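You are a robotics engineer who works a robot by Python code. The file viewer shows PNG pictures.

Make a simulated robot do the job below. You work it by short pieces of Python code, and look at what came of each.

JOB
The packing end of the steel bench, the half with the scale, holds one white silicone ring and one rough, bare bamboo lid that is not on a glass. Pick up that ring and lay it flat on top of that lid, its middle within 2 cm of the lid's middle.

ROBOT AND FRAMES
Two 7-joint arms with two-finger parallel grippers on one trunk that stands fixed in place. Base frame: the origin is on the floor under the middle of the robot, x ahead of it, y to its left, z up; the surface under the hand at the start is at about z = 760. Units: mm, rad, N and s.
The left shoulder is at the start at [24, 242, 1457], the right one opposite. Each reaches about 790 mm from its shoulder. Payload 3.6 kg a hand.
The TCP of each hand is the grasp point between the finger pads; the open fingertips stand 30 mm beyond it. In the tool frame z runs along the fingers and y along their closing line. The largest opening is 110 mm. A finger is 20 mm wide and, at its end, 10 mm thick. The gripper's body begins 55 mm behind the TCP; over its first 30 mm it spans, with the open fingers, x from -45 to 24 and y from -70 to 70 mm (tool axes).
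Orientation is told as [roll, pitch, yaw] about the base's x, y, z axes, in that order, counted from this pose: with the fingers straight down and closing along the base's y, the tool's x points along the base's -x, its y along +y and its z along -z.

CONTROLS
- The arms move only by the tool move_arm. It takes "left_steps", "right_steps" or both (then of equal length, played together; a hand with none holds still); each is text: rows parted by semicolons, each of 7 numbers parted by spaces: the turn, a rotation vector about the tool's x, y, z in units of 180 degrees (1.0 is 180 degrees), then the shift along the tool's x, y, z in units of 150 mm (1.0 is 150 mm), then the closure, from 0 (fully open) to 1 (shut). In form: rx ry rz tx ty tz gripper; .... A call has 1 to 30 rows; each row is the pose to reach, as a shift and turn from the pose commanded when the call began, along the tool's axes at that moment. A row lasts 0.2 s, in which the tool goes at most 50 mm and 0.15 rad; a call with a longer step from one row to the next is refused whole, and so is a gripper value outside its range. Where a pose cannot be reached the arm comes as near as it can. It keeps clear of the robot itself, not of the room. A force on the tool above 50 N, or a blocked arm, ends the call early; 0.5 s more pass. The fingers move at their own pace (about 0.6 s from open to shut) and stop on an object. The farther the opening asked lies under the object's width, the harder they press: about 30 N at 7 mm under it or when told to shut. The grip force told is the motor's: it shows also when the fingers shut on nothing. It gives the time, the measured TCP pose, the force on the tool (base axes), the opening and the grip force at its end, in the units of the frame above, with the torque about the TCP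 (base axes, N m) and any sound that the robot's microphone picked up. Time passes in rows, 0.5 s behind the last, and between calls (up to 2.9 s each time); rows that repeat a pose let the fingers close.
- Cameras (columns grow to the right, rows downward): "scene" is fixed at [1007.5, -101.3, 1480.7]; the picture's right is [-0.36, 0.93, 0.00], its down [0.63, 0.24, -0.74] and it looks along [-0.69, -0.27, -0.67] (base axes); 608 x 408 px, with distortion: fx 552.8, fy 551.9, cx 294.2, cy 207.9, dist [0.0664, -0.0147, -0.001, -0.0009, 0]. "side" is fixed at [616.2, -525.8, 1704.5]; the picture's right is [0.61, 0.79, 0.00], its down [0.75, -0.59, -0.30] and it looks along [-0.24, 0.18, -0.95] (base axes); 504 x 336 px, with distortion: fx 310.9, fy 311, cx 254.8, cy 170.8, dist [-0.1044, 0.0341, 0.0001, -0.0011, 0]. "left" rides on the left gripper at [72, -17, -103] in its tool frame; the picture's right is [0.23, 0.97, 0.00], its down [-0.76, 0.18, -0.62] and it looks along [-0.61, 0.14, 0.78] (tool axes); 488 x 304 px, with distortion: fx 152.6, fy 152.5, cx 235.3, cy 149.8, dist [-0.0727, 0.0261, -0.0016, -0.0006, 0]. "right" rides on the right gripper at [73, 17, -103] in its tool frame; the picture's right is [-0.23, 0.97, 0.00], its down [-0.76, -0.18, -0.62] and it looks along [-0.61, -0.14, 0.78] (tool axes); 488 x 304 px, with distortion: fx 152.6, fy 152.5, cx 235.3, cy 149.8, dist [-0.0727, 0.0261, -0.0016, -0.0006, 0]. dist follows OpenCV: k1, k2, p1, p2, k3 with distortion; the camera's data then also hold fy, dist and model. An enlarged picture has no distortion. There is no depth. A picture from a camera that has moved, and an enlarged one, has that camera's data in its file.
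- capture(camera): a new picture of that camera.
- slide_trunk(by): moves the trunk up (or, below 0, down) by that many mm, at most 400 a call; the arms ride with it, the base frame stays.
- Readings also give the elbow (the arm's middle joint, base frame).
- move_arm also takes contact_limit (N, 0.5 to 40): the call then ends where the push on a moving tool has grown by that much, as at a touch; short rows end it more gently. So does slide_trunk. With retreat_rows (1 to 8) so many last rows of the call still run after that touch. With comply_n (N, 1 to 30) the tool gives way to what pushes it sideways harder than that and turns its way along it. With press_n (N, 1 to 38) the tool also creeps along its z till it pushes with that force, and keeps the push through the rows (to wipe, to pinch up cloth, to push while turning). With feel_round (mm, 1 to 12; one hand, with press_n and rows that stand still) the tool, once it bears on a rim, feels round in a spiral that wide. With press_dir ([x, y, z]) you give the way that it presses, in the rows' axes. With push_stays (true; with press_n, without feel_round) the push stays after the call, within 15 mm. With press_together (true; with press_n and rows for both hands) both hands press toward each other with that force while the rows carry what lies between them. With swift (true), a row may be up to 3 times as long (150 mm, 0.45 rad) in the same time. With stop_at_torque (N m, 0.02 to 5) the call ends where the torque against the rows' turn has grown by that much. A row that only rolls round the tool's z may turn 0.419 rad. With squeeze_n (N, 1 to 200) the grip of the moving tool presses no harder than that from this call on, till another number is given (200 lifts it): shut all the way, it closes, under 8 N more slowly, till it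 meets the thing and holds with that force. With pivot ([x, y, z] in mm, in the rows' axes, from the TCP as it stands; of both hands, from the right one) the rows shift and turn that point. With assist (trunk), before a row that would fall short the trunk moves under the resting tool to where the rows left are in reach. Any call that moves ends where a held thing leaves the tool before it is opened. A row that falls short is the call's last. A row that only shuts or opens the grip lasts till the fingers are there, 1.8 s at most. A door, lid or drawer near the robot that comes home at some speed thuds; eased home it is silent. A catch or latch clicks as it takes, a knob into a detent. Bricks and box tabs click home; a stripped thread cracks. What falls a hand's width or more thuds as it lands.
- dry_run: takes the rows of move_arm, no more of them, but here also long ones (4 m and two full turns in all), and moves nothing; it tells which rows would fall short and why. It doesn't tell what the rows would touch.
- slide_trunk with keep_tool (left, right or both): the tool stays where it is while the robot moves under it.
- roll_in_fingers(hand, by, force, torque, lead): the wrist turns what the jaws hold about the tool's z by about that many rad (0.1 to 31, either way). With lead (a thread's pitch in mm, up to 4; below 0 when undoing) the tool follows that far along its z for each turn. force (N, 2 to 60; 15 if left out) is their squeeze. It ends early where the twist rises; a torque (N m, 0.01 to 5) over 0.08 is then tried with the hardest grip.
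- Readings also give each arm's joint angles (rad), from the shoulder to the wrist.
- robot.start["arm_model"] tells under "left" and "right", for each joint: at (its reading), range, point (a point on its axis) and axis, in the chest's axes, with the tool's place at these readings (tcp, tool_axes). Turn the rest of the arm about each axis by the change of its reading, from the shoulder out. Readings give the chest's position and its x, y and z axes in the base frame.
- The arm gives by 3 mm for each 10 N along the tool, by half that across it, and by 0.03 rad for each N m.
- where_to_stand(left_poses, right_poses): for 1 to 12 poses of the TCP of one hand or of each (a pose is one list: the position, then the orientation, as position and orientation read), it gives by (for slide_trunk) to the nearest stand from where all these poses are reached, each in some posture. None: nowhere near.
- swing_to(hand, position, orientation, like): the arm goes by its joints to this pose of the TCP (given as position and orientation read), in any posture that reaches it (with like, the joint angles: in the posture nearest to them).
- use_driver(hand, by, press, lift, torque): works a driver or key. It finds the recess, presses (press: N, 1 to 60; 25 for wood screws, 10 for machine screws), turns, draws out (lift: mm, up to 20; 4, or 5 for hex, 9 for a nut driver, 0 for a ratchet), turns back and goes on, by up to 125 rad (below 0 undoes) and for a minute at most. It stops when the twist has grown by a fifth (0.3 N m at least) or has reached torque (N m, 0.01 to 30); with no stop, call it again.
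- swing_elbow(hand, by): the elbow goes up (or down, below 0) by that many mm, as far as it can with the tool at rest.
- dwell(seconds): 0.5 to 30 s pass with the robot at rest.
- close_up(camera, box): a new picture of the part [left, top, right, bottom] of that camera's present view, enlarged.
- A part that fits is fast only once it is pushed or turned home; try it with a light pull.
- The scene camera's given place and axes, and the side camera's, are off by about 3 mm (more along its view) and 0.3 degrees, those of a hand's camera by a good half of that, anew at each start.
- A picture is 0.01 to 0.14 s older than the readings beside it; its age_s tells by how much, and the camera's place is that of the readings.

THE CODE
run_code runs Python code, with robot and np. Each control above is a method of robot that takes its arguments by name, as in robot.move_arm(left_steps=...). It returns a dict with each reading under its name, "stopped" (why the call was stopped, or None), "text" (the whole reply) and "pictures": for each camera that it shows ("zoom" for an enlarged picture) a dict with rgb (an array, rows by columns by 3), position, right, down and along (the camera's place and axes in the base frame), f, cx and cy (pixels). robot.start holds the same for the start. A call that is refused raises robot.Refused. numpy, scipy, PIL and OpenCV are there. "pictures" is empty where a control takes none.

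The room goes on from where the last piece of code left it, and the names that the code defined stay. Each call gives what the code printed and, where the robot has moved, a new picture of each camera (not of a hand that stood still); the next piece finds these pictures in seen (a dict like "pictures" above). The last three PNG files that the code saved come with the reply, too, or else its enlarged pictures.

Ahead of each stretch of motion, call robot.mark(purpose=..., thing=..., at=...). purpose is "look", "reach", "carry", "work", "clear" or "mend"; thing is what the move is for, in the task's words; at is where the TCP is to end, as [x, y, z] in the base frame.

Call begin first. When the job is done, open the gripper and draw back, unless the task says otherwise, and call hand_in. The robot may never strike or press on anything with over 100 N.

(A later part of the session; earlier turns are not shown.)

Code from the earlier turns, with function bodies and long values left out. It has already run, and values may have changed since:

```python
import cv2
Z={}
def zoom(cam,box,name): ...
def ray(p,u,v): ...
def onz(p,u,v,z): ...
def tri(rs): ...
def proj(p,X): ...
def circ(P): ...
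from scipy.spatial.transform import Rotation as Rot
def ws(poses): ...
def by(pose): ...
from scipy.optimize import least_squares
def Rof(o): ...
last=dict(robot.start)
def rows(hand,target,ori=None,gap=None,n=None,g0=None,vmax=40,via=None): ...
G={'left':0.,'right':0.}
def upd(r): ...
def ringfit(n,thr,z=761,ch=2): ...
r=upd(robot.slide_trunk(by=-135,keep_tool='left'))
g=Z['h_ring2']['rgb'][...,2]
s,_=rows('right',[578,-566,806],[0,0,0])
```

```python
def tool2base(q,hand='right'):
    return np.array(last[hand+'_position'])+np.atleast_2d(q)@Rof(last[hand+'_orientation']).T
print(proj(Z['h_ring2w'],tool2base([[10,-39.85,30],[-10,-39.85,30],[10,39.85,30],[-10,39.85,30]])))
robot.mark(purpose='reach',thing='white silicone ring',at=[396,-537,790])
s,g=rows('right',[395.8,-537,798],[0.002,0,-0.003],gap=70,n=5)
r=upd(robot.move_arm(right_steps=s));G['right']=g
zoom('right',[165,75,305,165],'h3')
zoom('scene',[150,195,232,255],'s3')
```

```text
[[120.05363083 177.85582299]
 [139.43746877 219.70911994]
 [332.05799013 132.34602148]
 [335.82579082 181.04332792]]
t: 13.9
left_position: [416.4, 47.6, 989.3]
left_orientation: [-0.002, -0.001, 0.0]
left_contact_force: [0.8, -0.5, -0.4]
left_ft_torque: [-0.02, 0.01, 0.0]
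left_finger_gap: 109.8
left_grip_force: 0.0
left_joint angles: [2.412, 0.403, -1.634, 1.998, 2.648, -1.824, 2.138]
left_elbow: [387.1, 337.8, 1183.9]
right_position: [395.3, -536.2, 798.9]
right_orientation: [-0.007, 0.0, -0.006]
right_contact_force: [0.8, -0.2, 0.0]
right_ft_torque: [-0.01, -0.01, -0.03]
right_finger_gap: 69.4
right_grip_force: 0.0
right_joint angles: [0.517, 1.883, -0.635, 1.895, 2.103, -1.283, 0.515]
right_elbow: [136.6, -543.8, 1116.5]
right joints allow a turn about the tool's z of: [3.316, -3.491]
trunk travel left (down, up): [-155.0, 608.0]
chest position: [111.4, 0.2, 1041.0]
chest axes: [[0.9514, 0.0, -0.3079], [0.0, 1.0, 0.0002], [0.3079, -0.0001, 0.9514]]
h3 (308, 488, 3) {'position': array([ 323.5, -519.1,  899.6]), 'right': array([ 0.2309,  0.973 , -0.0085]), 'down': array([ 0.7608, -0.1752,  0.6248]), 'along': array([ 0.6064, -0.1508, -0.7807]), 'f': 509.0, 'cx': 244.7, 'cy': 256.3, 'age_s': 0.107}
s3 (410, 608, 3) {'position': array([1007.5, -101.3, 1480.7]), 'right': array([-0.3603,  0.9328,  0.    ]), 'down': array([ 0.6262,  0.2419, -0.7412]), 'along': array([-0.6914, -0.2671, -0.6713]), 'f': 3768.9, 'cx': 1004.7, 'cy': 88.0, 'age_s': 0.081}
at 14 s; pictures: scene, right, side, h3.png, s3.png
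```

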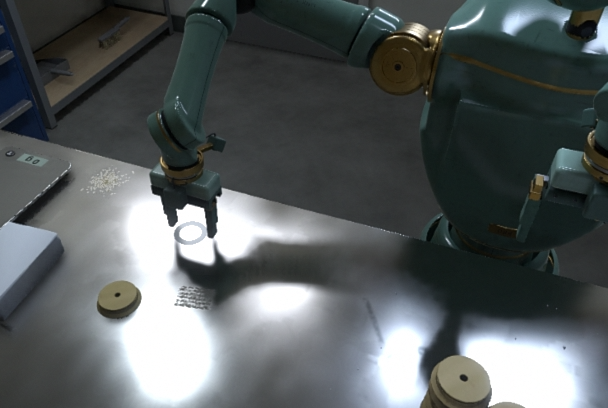

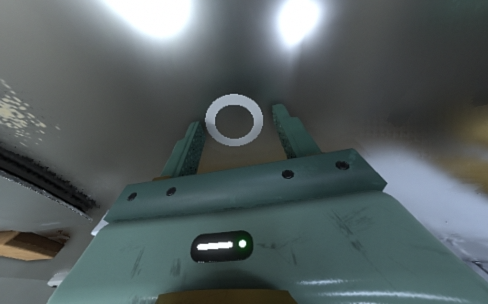

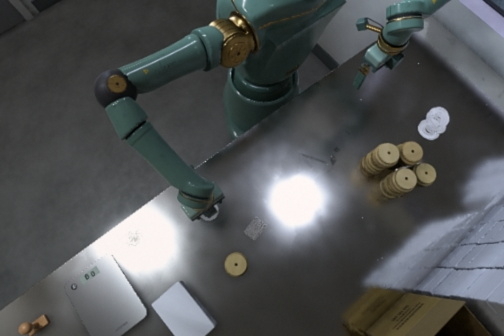

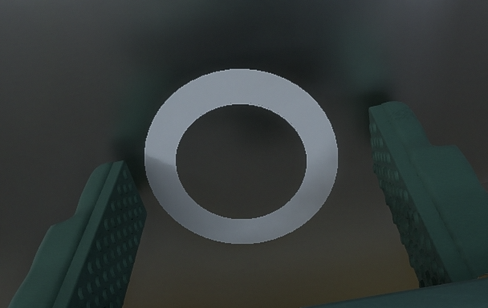

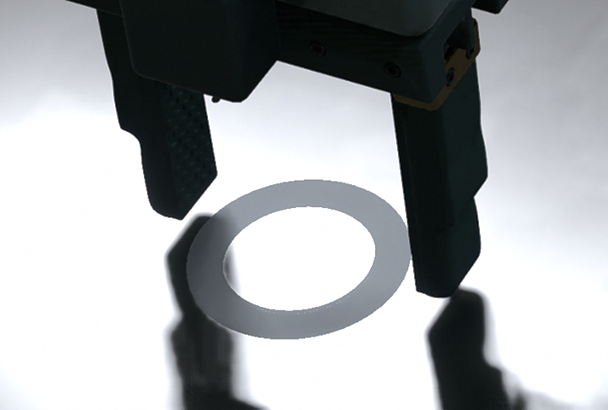

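```python
for z in (759,761,763): ringfit('h3',88,z)
print(proj(Z['h3'],tool2base([[10,-34.7,30],[-10,-34.7,30],[10,34.7,30],[-10,34.7,30]])))
def lin_rows(hand,steps):
    # steps: list of (base shift, base rotvec, closure)
    R=Rof(last[hand+'_orientation'])
    return '; '.join(' '.join('%.5f'%v for v in [*(R.T@np.array(w,float)/np.pi),*(R.T@np.array(d,float)/150),g]) for d,w,g in steps)
g=G['right']
st=[([0.2,-0.5,-2],[0.004,0,0],g),([0.4,-0.8,-4],[0.0065,0,0],g)]+[([0.4,-0.8,-4-0.8*i],[0.0065,0,0],g) for i in range(1,12)]
r=upd(robot.move_arm(right_steps=lin_rows('right',st),contact_limit=2.5))
zoom('right',[165,75,305,165],'h4')
zoom('scene',[150,195,232,255],'s4')
```

```text
h3 759 [397.62, -538.96, 29.69, 0.44]
h3 759 [397.51, -539.18, 20.13, 0.14]
h3 761 [396.57, -538.68, 29.27, 0.43]
h3 761 [396.46, -538.9, 19.84, 0.14]
h3 763 [395.51, -538.4, 28.84, 0.42]
h3 763 [395.4, -538.61, 19.55, 0.14]
[[122.78719625 167.85046418]
 [146.48320747 223.32254694]
 [364.93350249 116.4525581 ]
 [370.49621182 179.75729948]]
t: 16.2
left_position: [416.3, 47.7, 989.2]
left_orientation: [-0.002, 0.001, 0.0]
left_contact_force: [0.0, 0.2, -0.3]
left_ft_torque: [-0.01, 0.01, 0.03]
left_finger_gap: 109.8
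left_grip_force: 0.0
left_joint angles: [2.412, 0.403, -1.634, 1.998, 2.648, -1.824, 2.138]
left_elbow: [387.1, 337.8, 1183.9]
right_position: [396.4, -537.2, 788.8]
right_orientation: [0.001, -0.002, -0.005]
right_contact_force: [-0.3, 1.5, 1.0]
right_ft_torque: [-0.04, 0.05, -0.05]
right_finger_gap: 69.3
right_grip_force: 0.0
right_joint angles: [0.517, 1.866, -0.648, 1.881, 2.094, -1.267, 0.497]
right_elbow: [137.7, -543.6, 1112.9]
right joints allow a turn about the tool's z of: [3.316, -3.491]
trunk travel left (down, up): [-154.0, 609.0]
chest position: [111.3, 0.4, 1041.0]
chest axes: [[0.9515, 0.0, -0.3077], [0.0, 1.0, 0.0], [0.3077, 0.0, 0.9515]]
stopped in row 9 (right hand): the force on the tool changed by as much as was asked; the commanded pose now lies on the row's line, as far along as the tool got
h4 (308, 488, 3) {'position': array([ 322.3, -519.8,  891.4]), 'right': array([0.2329, 0.9724, 0.0026]), 'down': array([ 0.7591, -0.1836,  0.6246]), 'along': array([ 0.6078, -0.1434, -0.781 ]), 'f': 509.0, 'cx': 244.7, 'cy': 256.3, 'age_s': 0.088}
s4 (410, 608, 3) {'position': array([1007.5, -101.3, 1480.7]), 'right': array([-0.3603,  0.9328,  0.    ]), 'down': array([ 0.6262,  0.2419, -0.7412]), 'along': array([-0.6914, -0.2671, -0.6713]), 'f': 3768.9, 'cx': 1004.7, 'cy': 88.0, 'age_s': 0.095}
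at 16 s; pictures: scene, right, side, h4.png, s4.png
```

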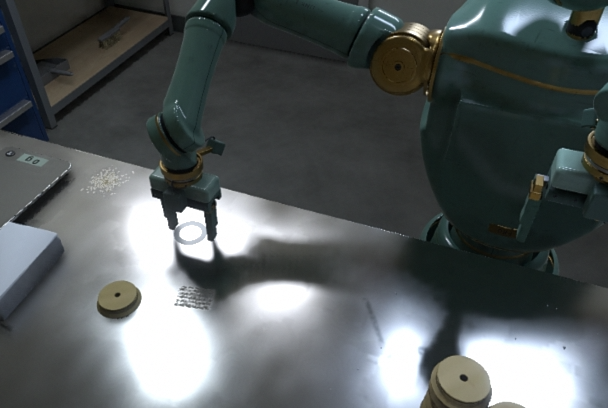

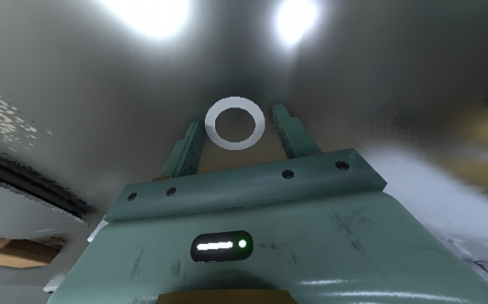

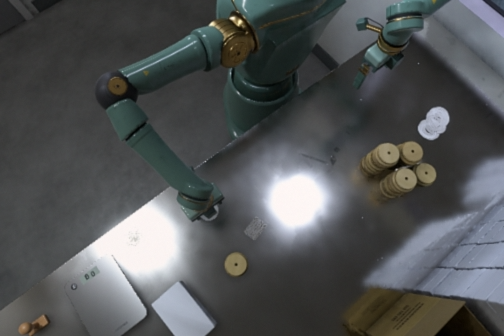

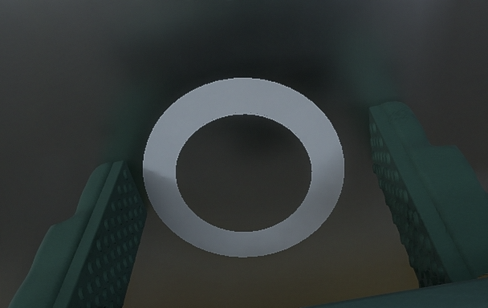

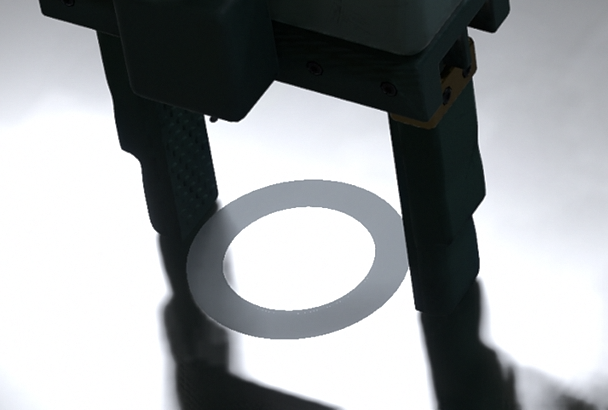

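```python
g0=G['right'];g=1-52/110
st=[([0,0,0],[0,0,0],gg) for gg in (1-63/110,1-57/110,g,g)]
r=upd(robot.move_arm(right_steps=lin_rows('right',st),squeeze_n=6));G['right']=g
zoom('right',[165,75,305,165],'h5')
zoom('scene',[150,195,232,255],'s5')
```

```text
t: 17.9
left_position: [416.5, 47.6, 989.1]
left_orientation: [-0.002, 0.001, 0.0]
left_contact_force: [-0.9, -0.7, -0.2]
left_mean force: [0.09, -0.01, -0.04]
left_ft_torque: [0.0, 0.03, 0.01]
left_finger_gap: 109.8
left_grip_force: 0.1
left_joint angles: [2.412, 0.403, -1.634, 1.998, 2.648, -1.824, 2.138]
left_elbow: [387.1, 337.8, 1183.9]
right_position: [395.7, -537.2, 790.9]
right_orientation: [0.004, 0.0, -0.002]
right_contact_force: [0.8, 0.0, 0.6]
right_mean force: [-0.3, 0.08, 0.87]
right_ft_torque: [0.01, 0.02, 0.0]
right_finger_gap: 51.7
right_grip_force: 0.3
right_joint angles: [0.515, 1.868, -0.649, 1.88, 2.094, -1.269, 0.492]
right_elbow: [137.7, -543.6, 1112.9]
right joints allow a turn about the tool's z of: [3.316, -3.491]
trunk travel left (down, up): [-154.0, 609.0]
chest position: [111.4, 0.2, 1041.0]
chest axes: [[0.9514, 0.0001, -0.3079], [0.0, 1.0, 0.0001], [0.3079, -0.0001, 0.9514]]
h5 (308, 488, 3) {'position': array([ 322.1, -521.1,  892.2]), 'right': array([ 0.2301,  0.9731, -0.0015]), 'down': array([ 0.7616, -0.1791,  0.6227]), 'along': array([ 0.6058, -0.1444, -0.7824]), 'f': 509.0, 'cx': 244.7, 'cy': 256.3, 'age_s': 0.103}
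s5 (410, 608, 3) {'position': array([1007.5, -101.3, 1480.7]), 'right': array([-0.3603,  0.9328,  0.    ]), 'down': array([ 0.6262,  0.2419, -0.7412]), 'along': array([-0.6914, -0.2671, -0.6713]), 'f': 3768.9, 'cx': 1004.7, 'cy': 88.0, 'age_s': 0.077}
at 18 s; pictures: scene, right, side, h5.png, s5.png
```

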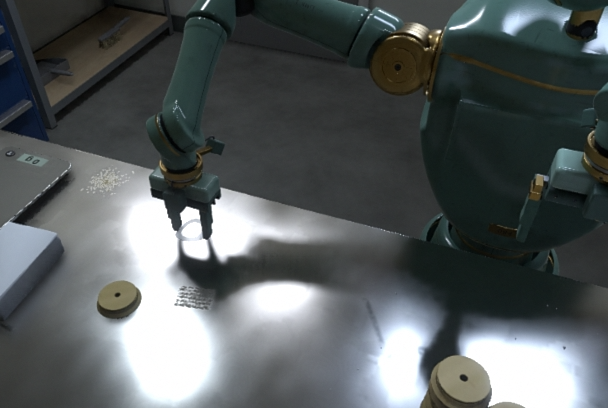

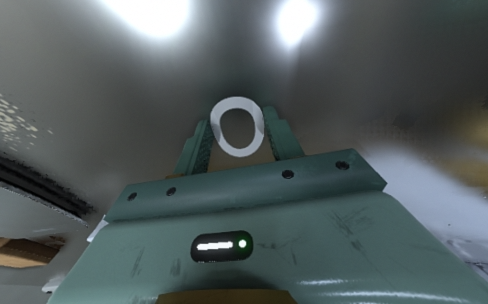

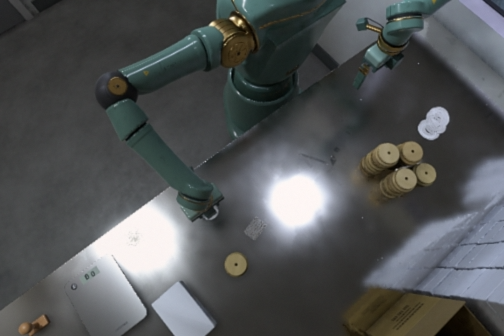

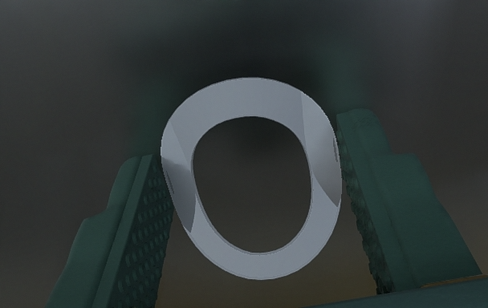

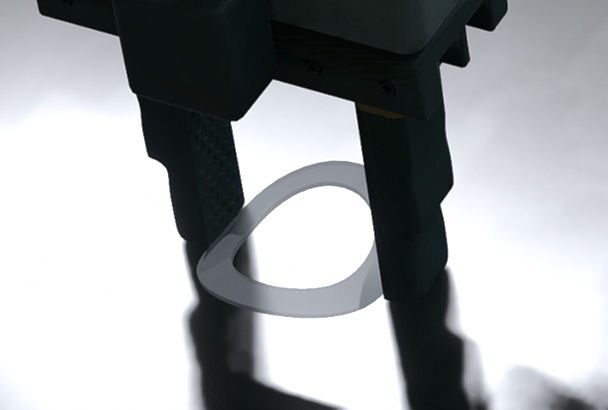

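```python
zoom('right',[192,108,240,148],'h5a')
zoom('right',[240,98,288,138],'h5b')
zoom('scene',[168,212,200,242],'s5a')
```

```text
h5a (308, 488, 3) {'position': array([ 322.1, -521.1,  892.2]), 'right': array([ 0.2301,  0.9731, -0.0015]), 'down': array([ 0.7616, -0.1791,  0.6227]), 'along': array([ 0.6058, -0.1444, -0.7824]), 'f': 1162.2, 'cx': 392.4, 'cy': 321.5, 'age_s': 0.103}
h5b (308, 488, 3) {'position': array([ 322.1, -521.1,  892.2]), 'right': array([ 0.2301,  0.9731, -0.0015]), 'down': array([ 0.7616, -0.1791,  0.6227]), 'along': array([ 0.6058, -0.1444, -0.7824]), 'f': 1154.3, 'cx': 23.4, 'cy': 397.6, 'age_s': 0.103}
s5a (410, 608, 3) {'position': array([1007.5, -101.3, 1480.7]), 'right': array([-0.3603,  0.9328,  0.    ]), 'down': array([ 0.6262,  0.2419, -0.7412]), 'along': array([-0.6914, -0.2671, -0.6713]), 'f': 7548.1, 'cx': 1803.9, 'cy': -55.9, 'age_s': 0.077}
at 18 s; pictures: h5a.png, h5b.png, s5a.png
```

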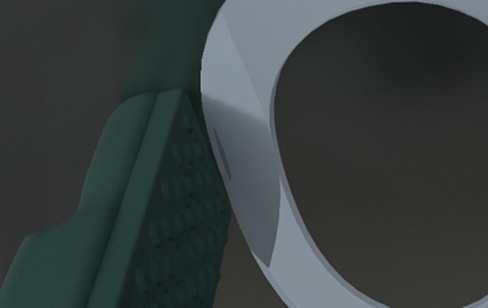

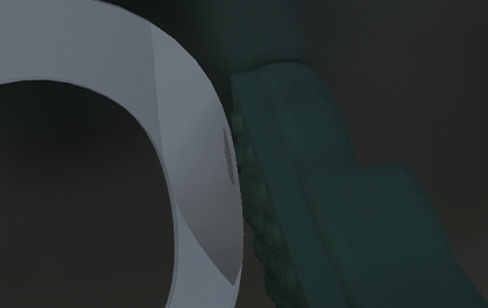

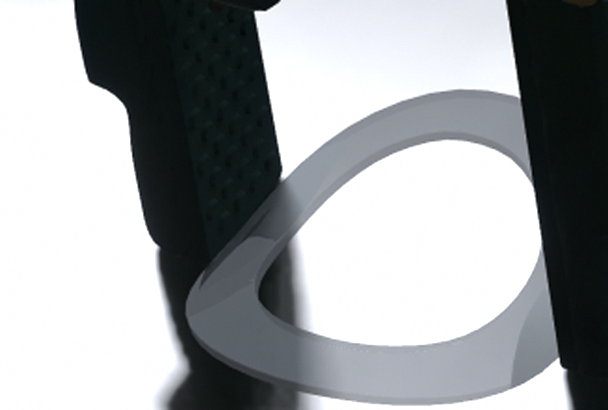

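```python
robot.mark(purpose='carry',thing='white silicone ring',at=[577,-567,808])
g=G['right']
st=[([dx,-dx*0.165,dz],[0,0,0],g) for dx,dz in [(0,1),(0,3.5),(0,8),(1,15),(4,23),(9,30),(14,34)]]
r=upd(robot.move_arm(right_steps=lin_rows('right',st)))
zoom('right',[165,75,305,165],'h6')
zoom('scene',[140,190,232,255],'s6')
```

```text
t: 19.7
left_position: [416.5, 47.5, 989.1]
left_orientation: [-0.002, 0.001, 0.0]
left_contact_force: [0.1, 0.0, -0.2]
left_ft_torque: [-0.03, -0.01, 0.01]
left_finger_gap: 109.8
left_grip_force: 0.0
left_joint angles: [2.412, 0.403, -1.634, 1.998, 2.648, -1.824, 2.138]
left_elbow: [387.1, 337.8, 1183.9]
right_position: [410.4, -538.9, 824.0]
right_orientation: [0.004, 0.002, -0.002]
right_contact_force: [-0.3, 0.0, 0.2]
right_ft_torque: [-0.01, -0.01, 0.0]
right_finger_gap: 51.7
right_grip_force: 0.3
right_joint angles: [0.492, 1.881, -0.522, 1.845, 2.194, -1.395, 0.517]
right_elbow: [141.0, -542.8, 1118.0]
right joints allow a turn about the tool's z of: [3.142, -3.665]
trunk travel left (down, up): [-154.0, 609.0]
chest position: [111.5, 0.2, 1041.0]
chest axes: [[0.9514, 0.0, -0.3079], [0.0, 1.0, 0.0002], [0.3079, -0.0002, 0.9514]]
h6 (308, 488, 3) {'position': array([ 336.7, -522.1,  927.5]), 'right': array([0.2277, 0.9737, 0.0011]), 'down': array([ 0.7627, -0.179 ,  0.6215]), 'along': array([ 0.6053, -0.1407, -0.7834]), 'f': 509.0, 'cx': 244.7, 'cy': 256.3, 'age_s': 0.088}
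s6 (410, 608, 3) {'position': array([1007.5, -101.3, 1480.7]), 'right': array([-0.3603,  0.9328,  0.    ]), 'down': array([ 0.6262,  0.2419, -0.7412]), 'along': array([-0.6914, -0.2671, -0.6713]), 'f': 3480.1, 'cx': 982.1, 'cy': 112.6, 'age_s': 0.105}
at 20 s; pictures: scene, right, side, h6.png, s6.png
```

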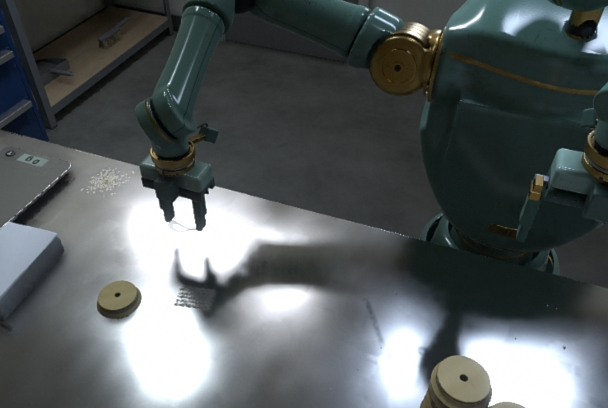

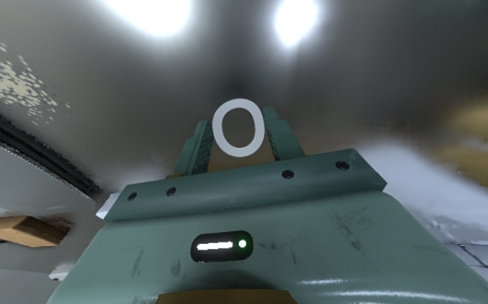

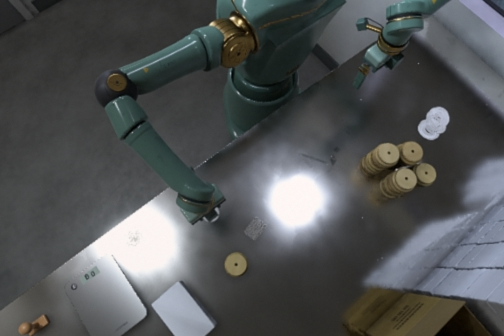

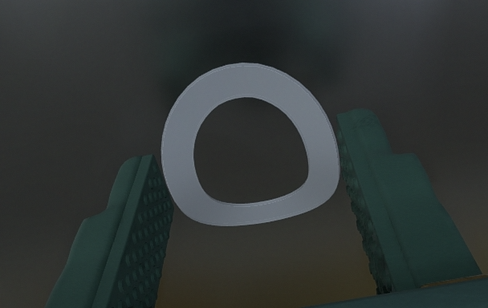

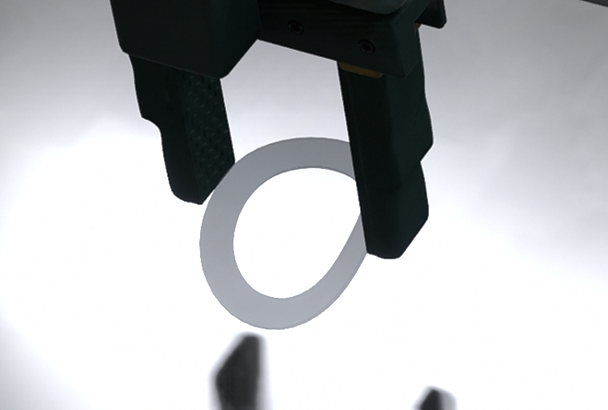

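```python
zoom('right',[165,75,305,165],'h7')
zoom('scene',[140,190,232,255],'s7')
zoom('side',[180,190,240,230],'d7')
```

```text
h7 (308, 488, 3) {'position': array([ 336.8, -522.1,  927.5]), 'right': array([0.2278, 0.9737, 0.0012]), 'down': array([ 0.7624, -0.179 ,  0.6219]), 'along': array([ 0.6057, -0.1407, -0.7831]), 'f': 509.0, 'cx': 244.7, 'cy': 256.3, 'age_s': 0.083}
s7 (410, 608, 3) {'position': array([1007.5, -101.3, 1480.7]), 'right': array([-0.3603,  0.9328,  0.    ]), 'down': array([ 0.6262,  0.2419, -0.7412]), 'along': array([-0.6914, -0.2671, -0.6713]), 'f': 3480.1, 'cx': 982.1, 'cy': 112.6, 'age_s': 0.09}
d7 (332, 504, 3) {'position': array([ 616.2, -525.8, 1704.5]), 'right': array([0.6144, 0.789 , 0.    ]), 'down': array([ 0.7531, -0.5864, -0.2983]), 'along': array([-0.2354,  0.1833, -0.9545]), 'f': 2549.5, 'cx': 622.0, 'cy': -157.9, 'age_s': 0.072}
at 22 s; pictures: h7.png, s7.png, d7.png
```

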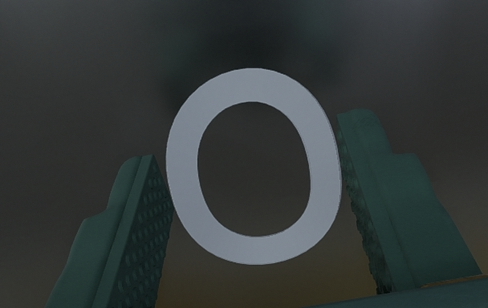

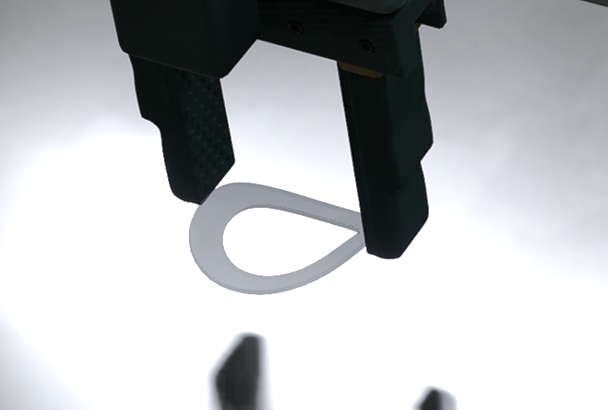

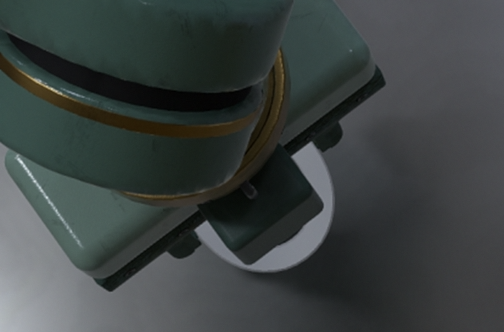

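```python
from scipy.spatial import cKDTree
def edges(n,fn,minlen=150):
    im=Z[n]['rgb'].astype(int)
    m=fn(im).astype(np.uint8); m=cv2.morphologyEx(m,cv2.MORPH_OPEN,np.ones((5,5),np.uint8))
    k,lab,stt,_=cv2.connectedComponentsWithStats(m); i=1+np.argmax(stt[1:,4]); m=(lab==i).astype(np.uint8)
    cs,_=cv2.findContours(m,cv2.RETR_CCOMP,cv2.CHAIN_APPROX_NONE)
    return np.vstack([c[:,0] for c in cs if len(c)>minlen]).astype(float)
Eh=edges('h7',lambda im:im[...,2]>100)
Es=edges('s7',lambda im:(im[...,2]>150)&(im[...,2]<222)&(np.arange(410)[:,None]>175)&(np.arange(410)[:,None]<310))
def model(q):
    x,y,z,k,phi,rol=q[:6];t=np.linspace(0,2*np.pi,700);out=[]
    for r_ in (29.5,20.1):
        u=r_*np.cos(t);v=r_*np.sin(t)
        P=np.c_[u,np.sin(k*v)/k,-(np.cos(k*v)-np.cos(k*29.5))/k]
        out.append(P@Rot.from_euler('yx',[phi,rol]).as_matrix().T+[x,y,z])
    return np.vstack(out)
# scene offset calibrated by the ring's first place
off_s=np.array([398.9,-541.4,761])-np.array([396,-537.5,761])
def res(q):
    M=model(q)
    return np.r_[cKDTree(proj(Z['h7'],M)).query(Eh)[0],cKDTree(proj(Z['s7'],M+off_s)).query(Es)[0]]
best=None
for phi in (-0.5,0,0.5,3.14):
    s=least_squares(res,[410,-539,795,0.03,phi,0],x_scale=[1,1,1,.003,.05,.05],loss='soft_l1',f_scale=2)
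    print(phi,s.x.round(3),round(s.cost), model(s.x)[:,2].min().round(1))
# lid
for z in (774,776,778):
    print(z,onz(Z['h_lid1'],249,171.5,z).round(1),(onz(Z['sc_lid'],292,169.5,z)-off_s).round(1),(onz(Z['sd_lid'],263.5,169.5,z)-[1.9,2.0,0]).round(1))
```

```text
-0.5 [ 4.09972e+02 -5.37089e+02  7.97473e+02  3.00000e-02 -3.16000e-01
  4.30000e-02] 4936 776.7
0 [ 4.09976e+02 -5.37093e+02  7.97464e+02  3.00000e-02 -3.16000e-01
  4.30000e-02] 4936 776.7
0.5 [ 4.09969e+02 -5.37089e+02  7.97473e+02  3.00000e-02 -3.17000e-01
  4.40000e-02] 4936 776.7
3.14 [ 4.09978e+02 -5.37101e+02  7.97477e+02 -3.00000e-02  2.82500e+00
  4.50000e-02] 4938 776.7
774 [ 574.7 -566.4  774. ] [ 574.1 -568.6  774. ] [ 575.8 -566.   774. ]
776 [ 573.1 -566.1  776. ] [ 575.3 -567.3  776. ] [ 575.9 -565.9  776. ]
778 [ 571.6 -565.8  778. ] [ 576.5 -566.   778. ] [ 576.  -565.9  778. ]
at 22 s; pictures: none, as the robot has not moved
```

```python
robot.mark(purpose='carry',thing='white silicone ring',at=[575,-566,812])
p=np.array(last['right_position']);T=np.array([575,-566.5,834.]);n=14
st=[]
for i in range(1,n+1):
    u=i/n;s=10*u**3-15*u**4+6*u**5
    d=(T-p)*s; d[2]+=14*np.sin(np.pi*u)**2
    st.append((d,[-0.002*s,0,0],G['right']))
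s=lin_rows('right',st)
t=robot.dry_run(right_steps=s)['text'];print(t)
if 'every row' in t:
    r=upd(robot.move_arm(right_steps=s))
    zoom('right',[165,75,305,165],'h8')
    zoom('scene',[62,245,174,325],'s8')
```

```text
every row is in reach
t: 25.4
left_position: [416.5, 47.6, 989.1]
left_orientation: [-0.002, 0.001, 0.0]
left_contact_force: [0.0, 0.0, -0.1]
left_ft_torque: [0.02, 0.02, 0.01]
left_finger_gap: 109.8
left_grip_force: 0.0
left_joint angles: [2.412, 0.403, -1.635, 1.998, 2.648, -1.824, 2.138]
left_elbow: [387.1, 337.8, 1183.9]
right_position: [573.7, -565.6, 835.4]
right_orientation: [0.004, 0.0, -0.002]
right_contact_force: [0.6, -0.5, 0.5]
right_ft_torque: [0.01, 0.01, 0.01]
right_finger_gap: 51.7
right_grip_force: 0.6
right_joint angles: [-0.728, 2.187, 0.485, 1.035, 2.602, -1.447, 0.22]
right_elbow: [306.0, -484.9, 1108.5]
right joints allow a turn about the tool's z of: [2.967, -3.491]
trunk travel left (down, up): [-154.0, 609.0]
chest position: [111.5, 0.2, 1041.0]
chest axes: [[0.9514, 0.0001, -0.3079], [0.0, 1.0, 0.0002], [0.3079, -0.0001, 0.9514]]
h8 (308, 488, 3) {'position': array([ 502. , -550.6,  938.3]), 'right': array([0.23  , 0.9732, 0.0018]), 'down': array([ 0.7607, -0.181 ,  0.6234]), 'along': array([ 0.607 , -0.1421, -0.782 ]), 'f': 509.0, 'cx': 244.7, 'cy': 256.3, 'age_s': 0.079}
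s8 (410, 608, 3) {'position': array([1007.5, -101.3, 1480.7]), 'right': array([-0.3603,  0.9328,  0.    ]), 'down': array([ 0.6262,  0.2419, -0.7412]), 'along': array([-0.6914, -0.2671, -0.6713]), 'f': 2835.4, 'cx': 1198.4, 'cy': -188.7, 'age_s': 0.086}
at 26 s; pictures: scene, right, side, h8.png, s8.png
```

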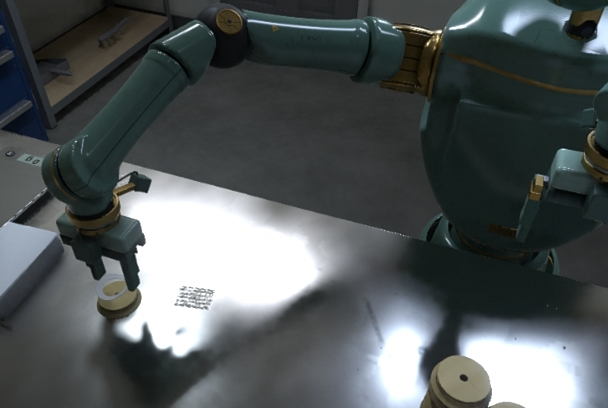

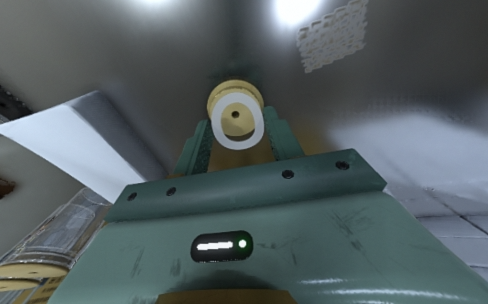

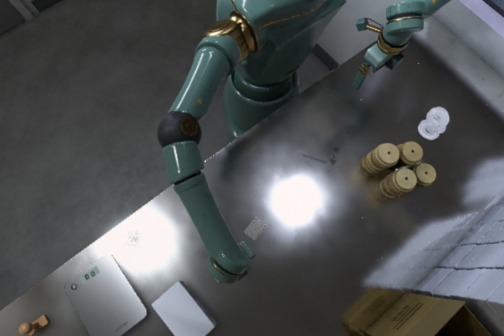

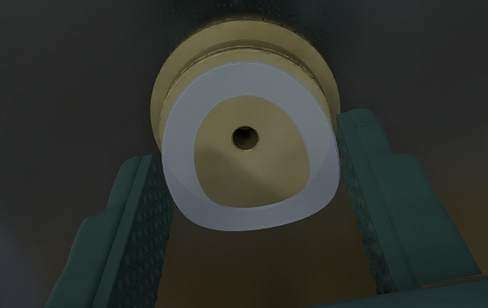

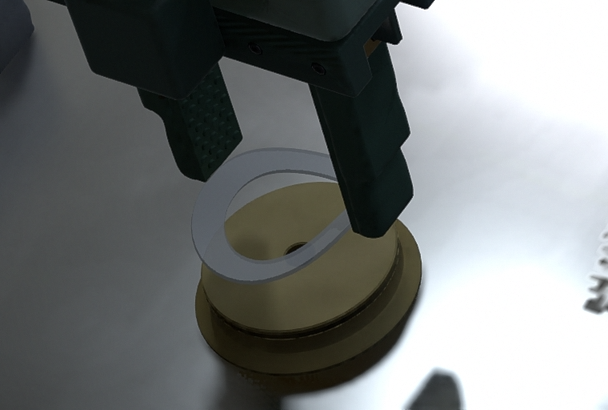

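```python
X,e=tri([ray(Z['h_lid1'],249,171.5),ray(Z['h8'],246,137.5)]);print(X,e)
L=onz(Z['h8'],246,137.5,775);print(L)
p=np.array(last['right_position']);T=np.array([L[0],L[1],816.5]);print(T-p)
assert np.linalg.norm((T-p)[:2])<6
st=[((T-p)*[min(1,s*1.8),min(1,s*1.8),s],[0,0,0],G['right']) for s in (0.12,0.35,0.58,0.77,0.91,1)]
r=upd(robot.move_arm(right_steps=lin_rows('right',st),contact_limit=3))
zoom('right',[165,75,305,165],'h9')
zoom('scene',[62,245,174,325],'s9')
```

```text
[ 583.90840098 -568.65025538  761.76750756] [np.float64(0.4852182525213791), np.float64(0.4852182525213093)]
[ 577.71533326 -567.74335369  775.        ]
[  4.01533326  -2.14335369 -18.9       ]
t: 27.4
left_position: [416.6, 47.6, 989.1]
left_orientation: [-0.002, 0.001, 0.0]
left_contact_force: [-0.3, -0.2, -2.2]
left_ft_torque: [0.01, 0.0, -0.03]
left_finger_gap: 109.8
left_grip_force: 0.1
left_joint angles: [2.412, 0.403, -1.635, 1.998, 2.648, -1.824, 2.138]
left_elbow: [387.1, 337.8, 1183.9]
right_position: [578.5, -567.7, 817.1]
right_orientation: [0.004, 0.0, -0.002]
right_contact_force: [0.8, -0.2, 0.5]
right_ft_torque: [0.01, 0.02, 0.0]
right_finger_gap: 51.7
right_grip_force: 0.3
right_joint angles: [-0.801, 2.201, 0.506, 0.991, 2.613, -1.41, 0.182]
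right_elbow: [313.3, -483.8, 1099.3]
right joints allow a turn about the tool's z of: [2.967, -3.316]
trunk travel left (down, up): [-154.0, 609.0]
chest position: [111.6, 0.2, 1041.0]
chest axes: [[0.9514, 0.0001, -0.308], [0.0, 1.0, 0.0002], [0.308, -0.0002, 0.9514]]
h9 (308, 488, 3) {'position': array([ 506.5, -552.4,  919.3]), 'right': array([2.281e-01, 9.736e-01, 4.000e-04]), 'down': array([ 0.7621, -0.1788,  0.6223]), 'along': array([ 0.6059, -0.1417, -0.7828]), 'f': 509.0, 'cx': 244.7, 'cy': 256.3, 'age_s': 0.078}
s9 (410, 608, 3) {'position': array([1007.5, -101.3, 1480.7]), 'right': array([-0.3603,  0.9328,  0.    ]), 'down': array([ 0.6262,  0.2419, -0.7412]), 'along': array([-0.6914, -0.2671, -0.6713]), 'f': 2835.4, 'cx': 1198.4, 'cy': -188.7, 'age_s': 0.085}
at 27 s; pictures: scene, right, side, h9.png, s9.png
```

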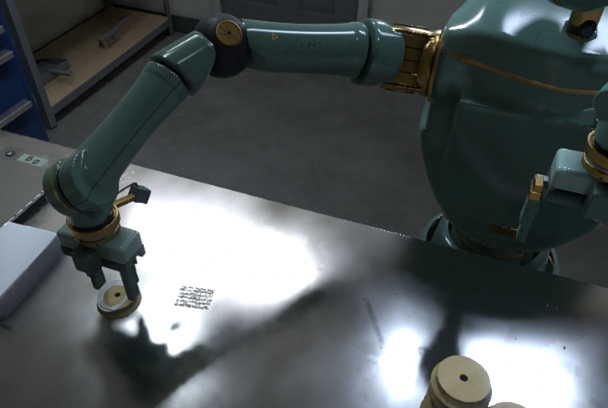

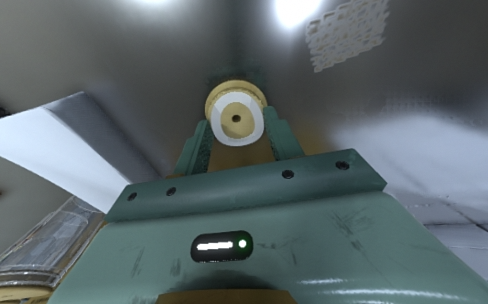

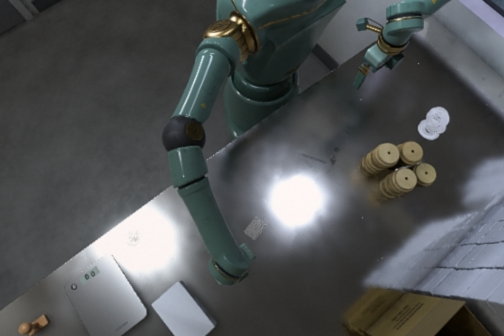

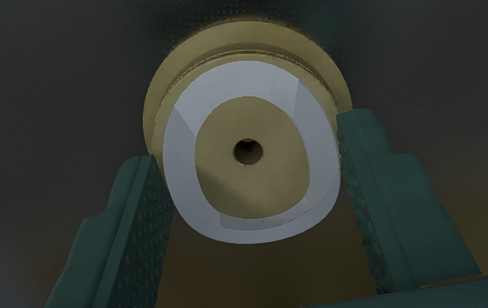

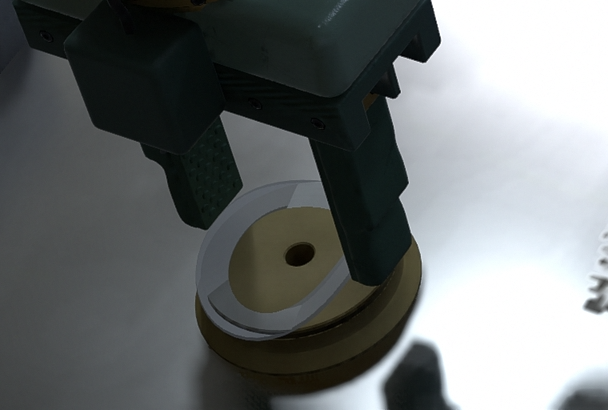

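```python
st=[([dx,0,dz],[0,0,0],1-gap/110) for dx,dz,gap in [(-0.5,-2,52),(-1,-4.5,55.5),(-1,-6.5,59),(-1,-7,63),(-1,-7,69),(-1,-7,76)]]
r=upd(robot.move_arm(right_steps=lin_rows('right',st)));G['right']=st[-1][2]
zoom('right',[165,75,305,165],'h10')
zoom('scene',[62,245,174,325],'s10')
```

```text
t: 29.0
left_position: [416.5, 47.6, 989.2]
left_orientation: [-0.002, 0.001, 0.0]
left_contact_force: [0.4, 0.6, 0.4]
left_mean force: [-0.1, -0.12, 0.31]
left_ft_torque: [0.0, 0.01, -0.03]
left_finger_gap: 109.8
left_grip_force: 0.1
left_joint angles: [2.412, 0.403, -1.635, 1.998, 2.648, -1.824, 2.138]
left_elbow: [387.1, 337.8, 1183.9]
right_position: [578.6, -567.5, 810.4]
right_orientation: [0.004, 0.002, -0.001]
right_contact_force: [0.9, 1.7, -0.1]
right_mean force: [0.12, 0.19, 0.02]
right_ft_torque: [-0.02, -0.01, -0.03]
right_finger_gap: 75.8
right_grip_force: 0.1
right_joint angles: [-0.813, 2.199, 0.506, 0.998, 2.606, -1.393, 0.18]
right_elbow: [315.3, -484.7, 1097.1]
right joints allow a turn about the tool's z of: [2.967, -3.316]
trunk travel left (down, up): [-154.0, 609.0]
chest position: [111.4, 0.3, 1041.0]
chest axes: [[0.9514, 0.0, -0.3079], [0.0, 1.0, 0.0001], [0.3079, -0.0001, 0.9514]]
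h10 (308, 488, 3) {'position': array([ 505.4, -549.7,  912. ]), 'right': array([0.2286, 0.9735, 0.0013]), 'down': array([ 0.7628, -0.18  ,  0.6211]), 'along': array([ 0.6049, -0.141 , -0.7838]), 'f': 509.0, 'cx': 244.7, 'cy': 256.3, 'age_s': 0.076}
s10 (410, 608, 3) {'position': array([1007.5, -101.3, 1480.7]), 'right': array([-0.3603,  0.9328,  0.    ]), 'down': array([ 0.6262,  0.2419, -0.7412]), 'along': array([-0.6914, -0.2671, -0.6713]), 'f': 2835.4, 'cx': 1198.4, 'cy': -188.7, 'age_s': 0.083}
at 29 s; pictures: scene, right, side, h10.png, s10.png
```

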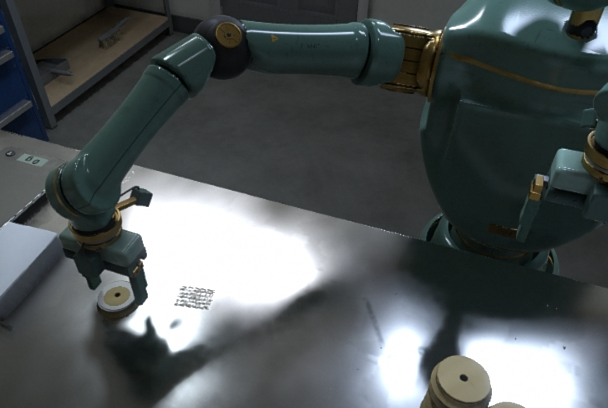

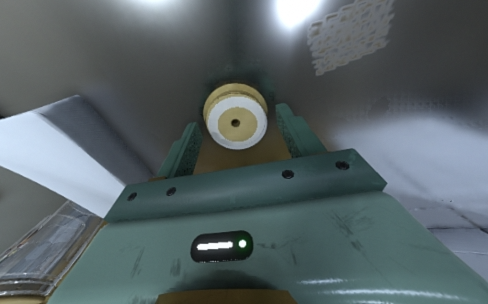

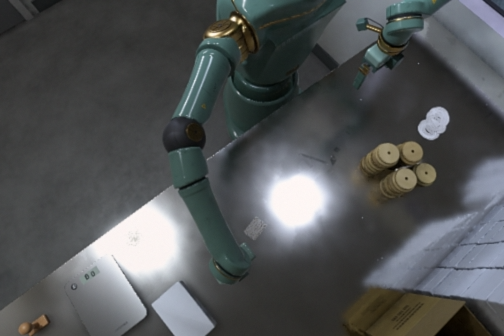

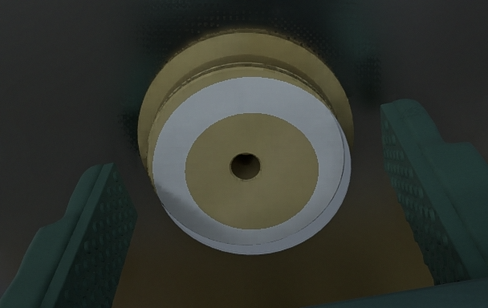

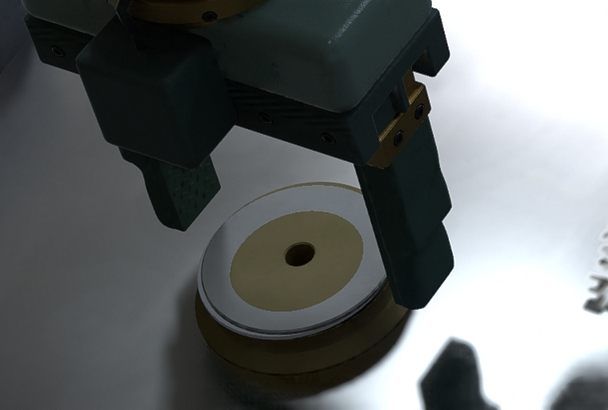

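```python
p=np.array(last['right_position']);T=p+[-70,15,115]
robot.mark(purpose='clear',thing='white silicone ring',at=[float(v) for v in T.round()])
n=7;st=[]
for i in range(1,n+1):
    s=(1-np.cos(np.pi*i/n))/2
    st.append(((T-p)*[s*s,s*s,s],[0,0,0],max(0,G['right']*(1-s))))
r=upd(robot.move_arm(right_steps=lin_rows('right',st)));G['right']=0
zoom('scene',[78,272,160,327],'f_sc')
zoom('side',[208,246,262,282],'f_sd')
zoom('right',[200,100,280,156],'f_h')
```

```text
t: 30.8
left_position: [416.6, 47.6, 989.1]
left_orientation: [-0.002, 0.001, 0.0]
left_contact_force: [0.2, -0.3, -0.7]
left_ft_torque: [0.0, 0.0, -0.01]
left_finger_gap: 109.8
left_grip_force: 0.0
left_joint angles: [2.412, 0.403, -1.635, 1.998, 2.648, -1.824, 2.136]
left_elbow: [387.1, 337.8, 1183.9]
right_position: [508.6, -554.3, 924.0]
right_orientation: [0.002, -0.004, -0.002]
right_contact_force: [-0.5, 0.7, -0.8]
right_ft_torque: [0.01, -0.02, 0.0]
right_finger_gap: 108.8
right_grip_force: 0.1
right_joint angles: [-0.176, 2.016, 0.293, 1.4, 2.52, -1.696, 0.487]
right_elbow: [221.4, -519.5, 1146.6]
right joints allow a turn about the tool's z of: [2.793, -3.665]
trunk travel left (down, up): [-154.0, 609.0]
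chest position: [111.5, 0.3, 1041.0]
chest axes: [[0.9514, 0.0001, -0.308], [0.0, 1.0, 0.0001], [0.308, -0.0001, 0.9514]]
f_sc (410, 608, 3) {'position': array([1007.5, -101.3, 1480.7]), 'right': array([-0.3603,  0.9328,  0.    ]), 'down': array([ 0.6262,  0.2419, -0.7412]), 'along': array([-0.6914, -0.2671, -0.6713]), 'f': 4122.2, 'cx': 1597.9, 'cy': -474.3, 'age_s': 0.082}
f_sd (332, 504, 3) {'position': array([ 616.2, -525.8, 1704.5]), 'right': array([0.6144, 0.789 , 0.    ]), 'down': array([ 0.7531, -0.5864, -0.2983]), 'along': array([-0.2354,  0.1833, -0.9545]), 'f': 2775.7, 'cx': 431.3, 'cy': -675.6, 'age_s': 0.097}
f_h (308, 488, 3) {'position': array([ 435.2, -537.2, 1027.2]), 'right': array([0.2288, 0.9735, 0.0035]), 'down': array([ 0.7596, -0.1808,  0.6248]), 'along': array([ 0.6088, -0.1404, -0.7807]), 'f': 829.0, 'cx': 217.8, 'cy': 274.0, 'age_s': 0.074}
at 31 s; pictures: scene, right, side, f_sc.png, f_sd.png, f_h.png
```

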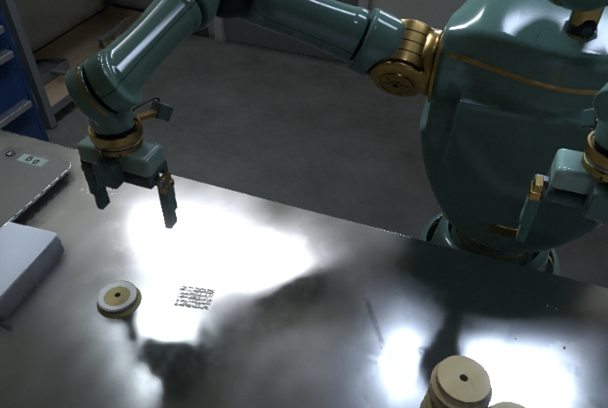

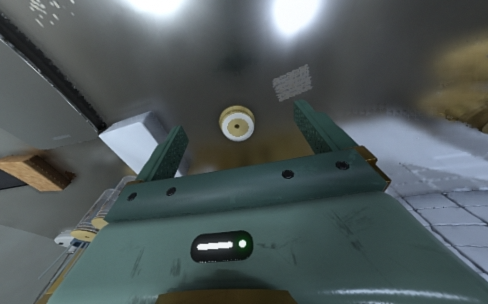

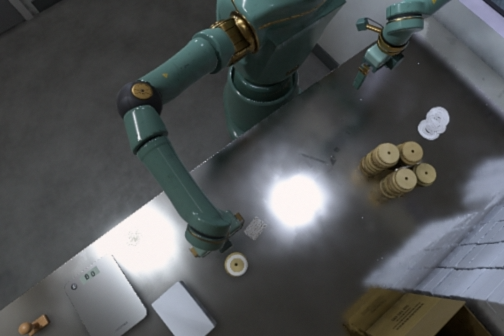

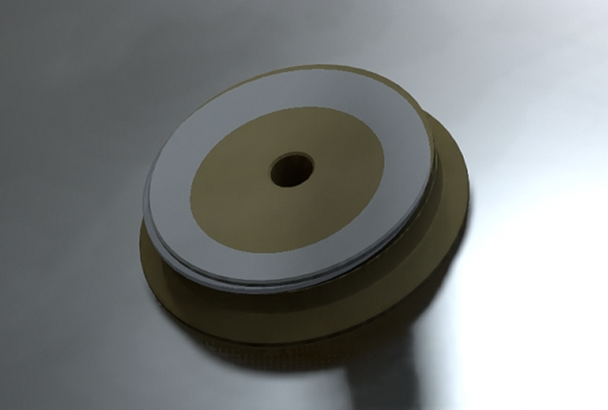

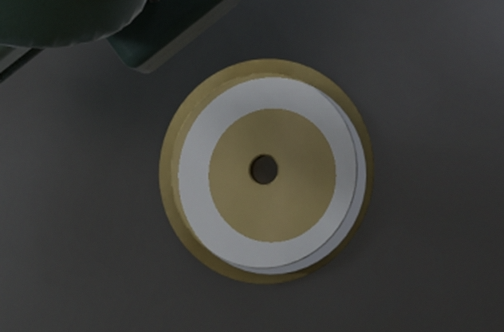

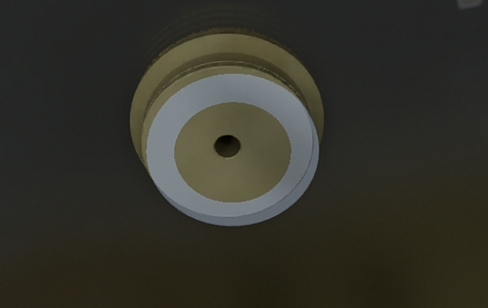

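```python
for n,a,b in [('f_sd',(272.5,175),(263.5,169.5)),('f_sc',(287,180),(292,169.5))]:
    print(n,np.linalg.norm(onz(Z[n],*a,776)-onz(Z[n],*b,776)).round(1))
zoom('scene',[78,272,160,327],'f_sc2')
```

```text
f_sd 3.4
f_sc 2.9
f_sc2 (410, 608, 3) {'position': array([1007.5, -101.3, 1480.7]), 'right': array([-0.3603,  0.9328,  0.    ]), 'down': array([ 0.6262,  0.2419, -0.7412]), 'along': array([-0.6914, -0.2671, -0.6713]), 'f': 4122.2, 'cx': 1597.9, 'cy': -474.3, 'age_s': 0.082}
at 31 s; pictures: f_sc2.png
```

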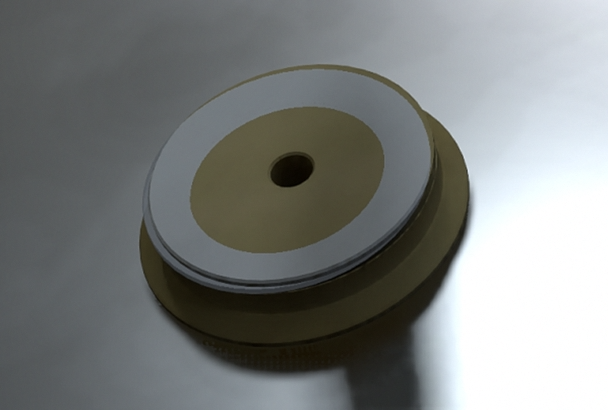

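Request:
hand_in()

```text
Handed in.
```

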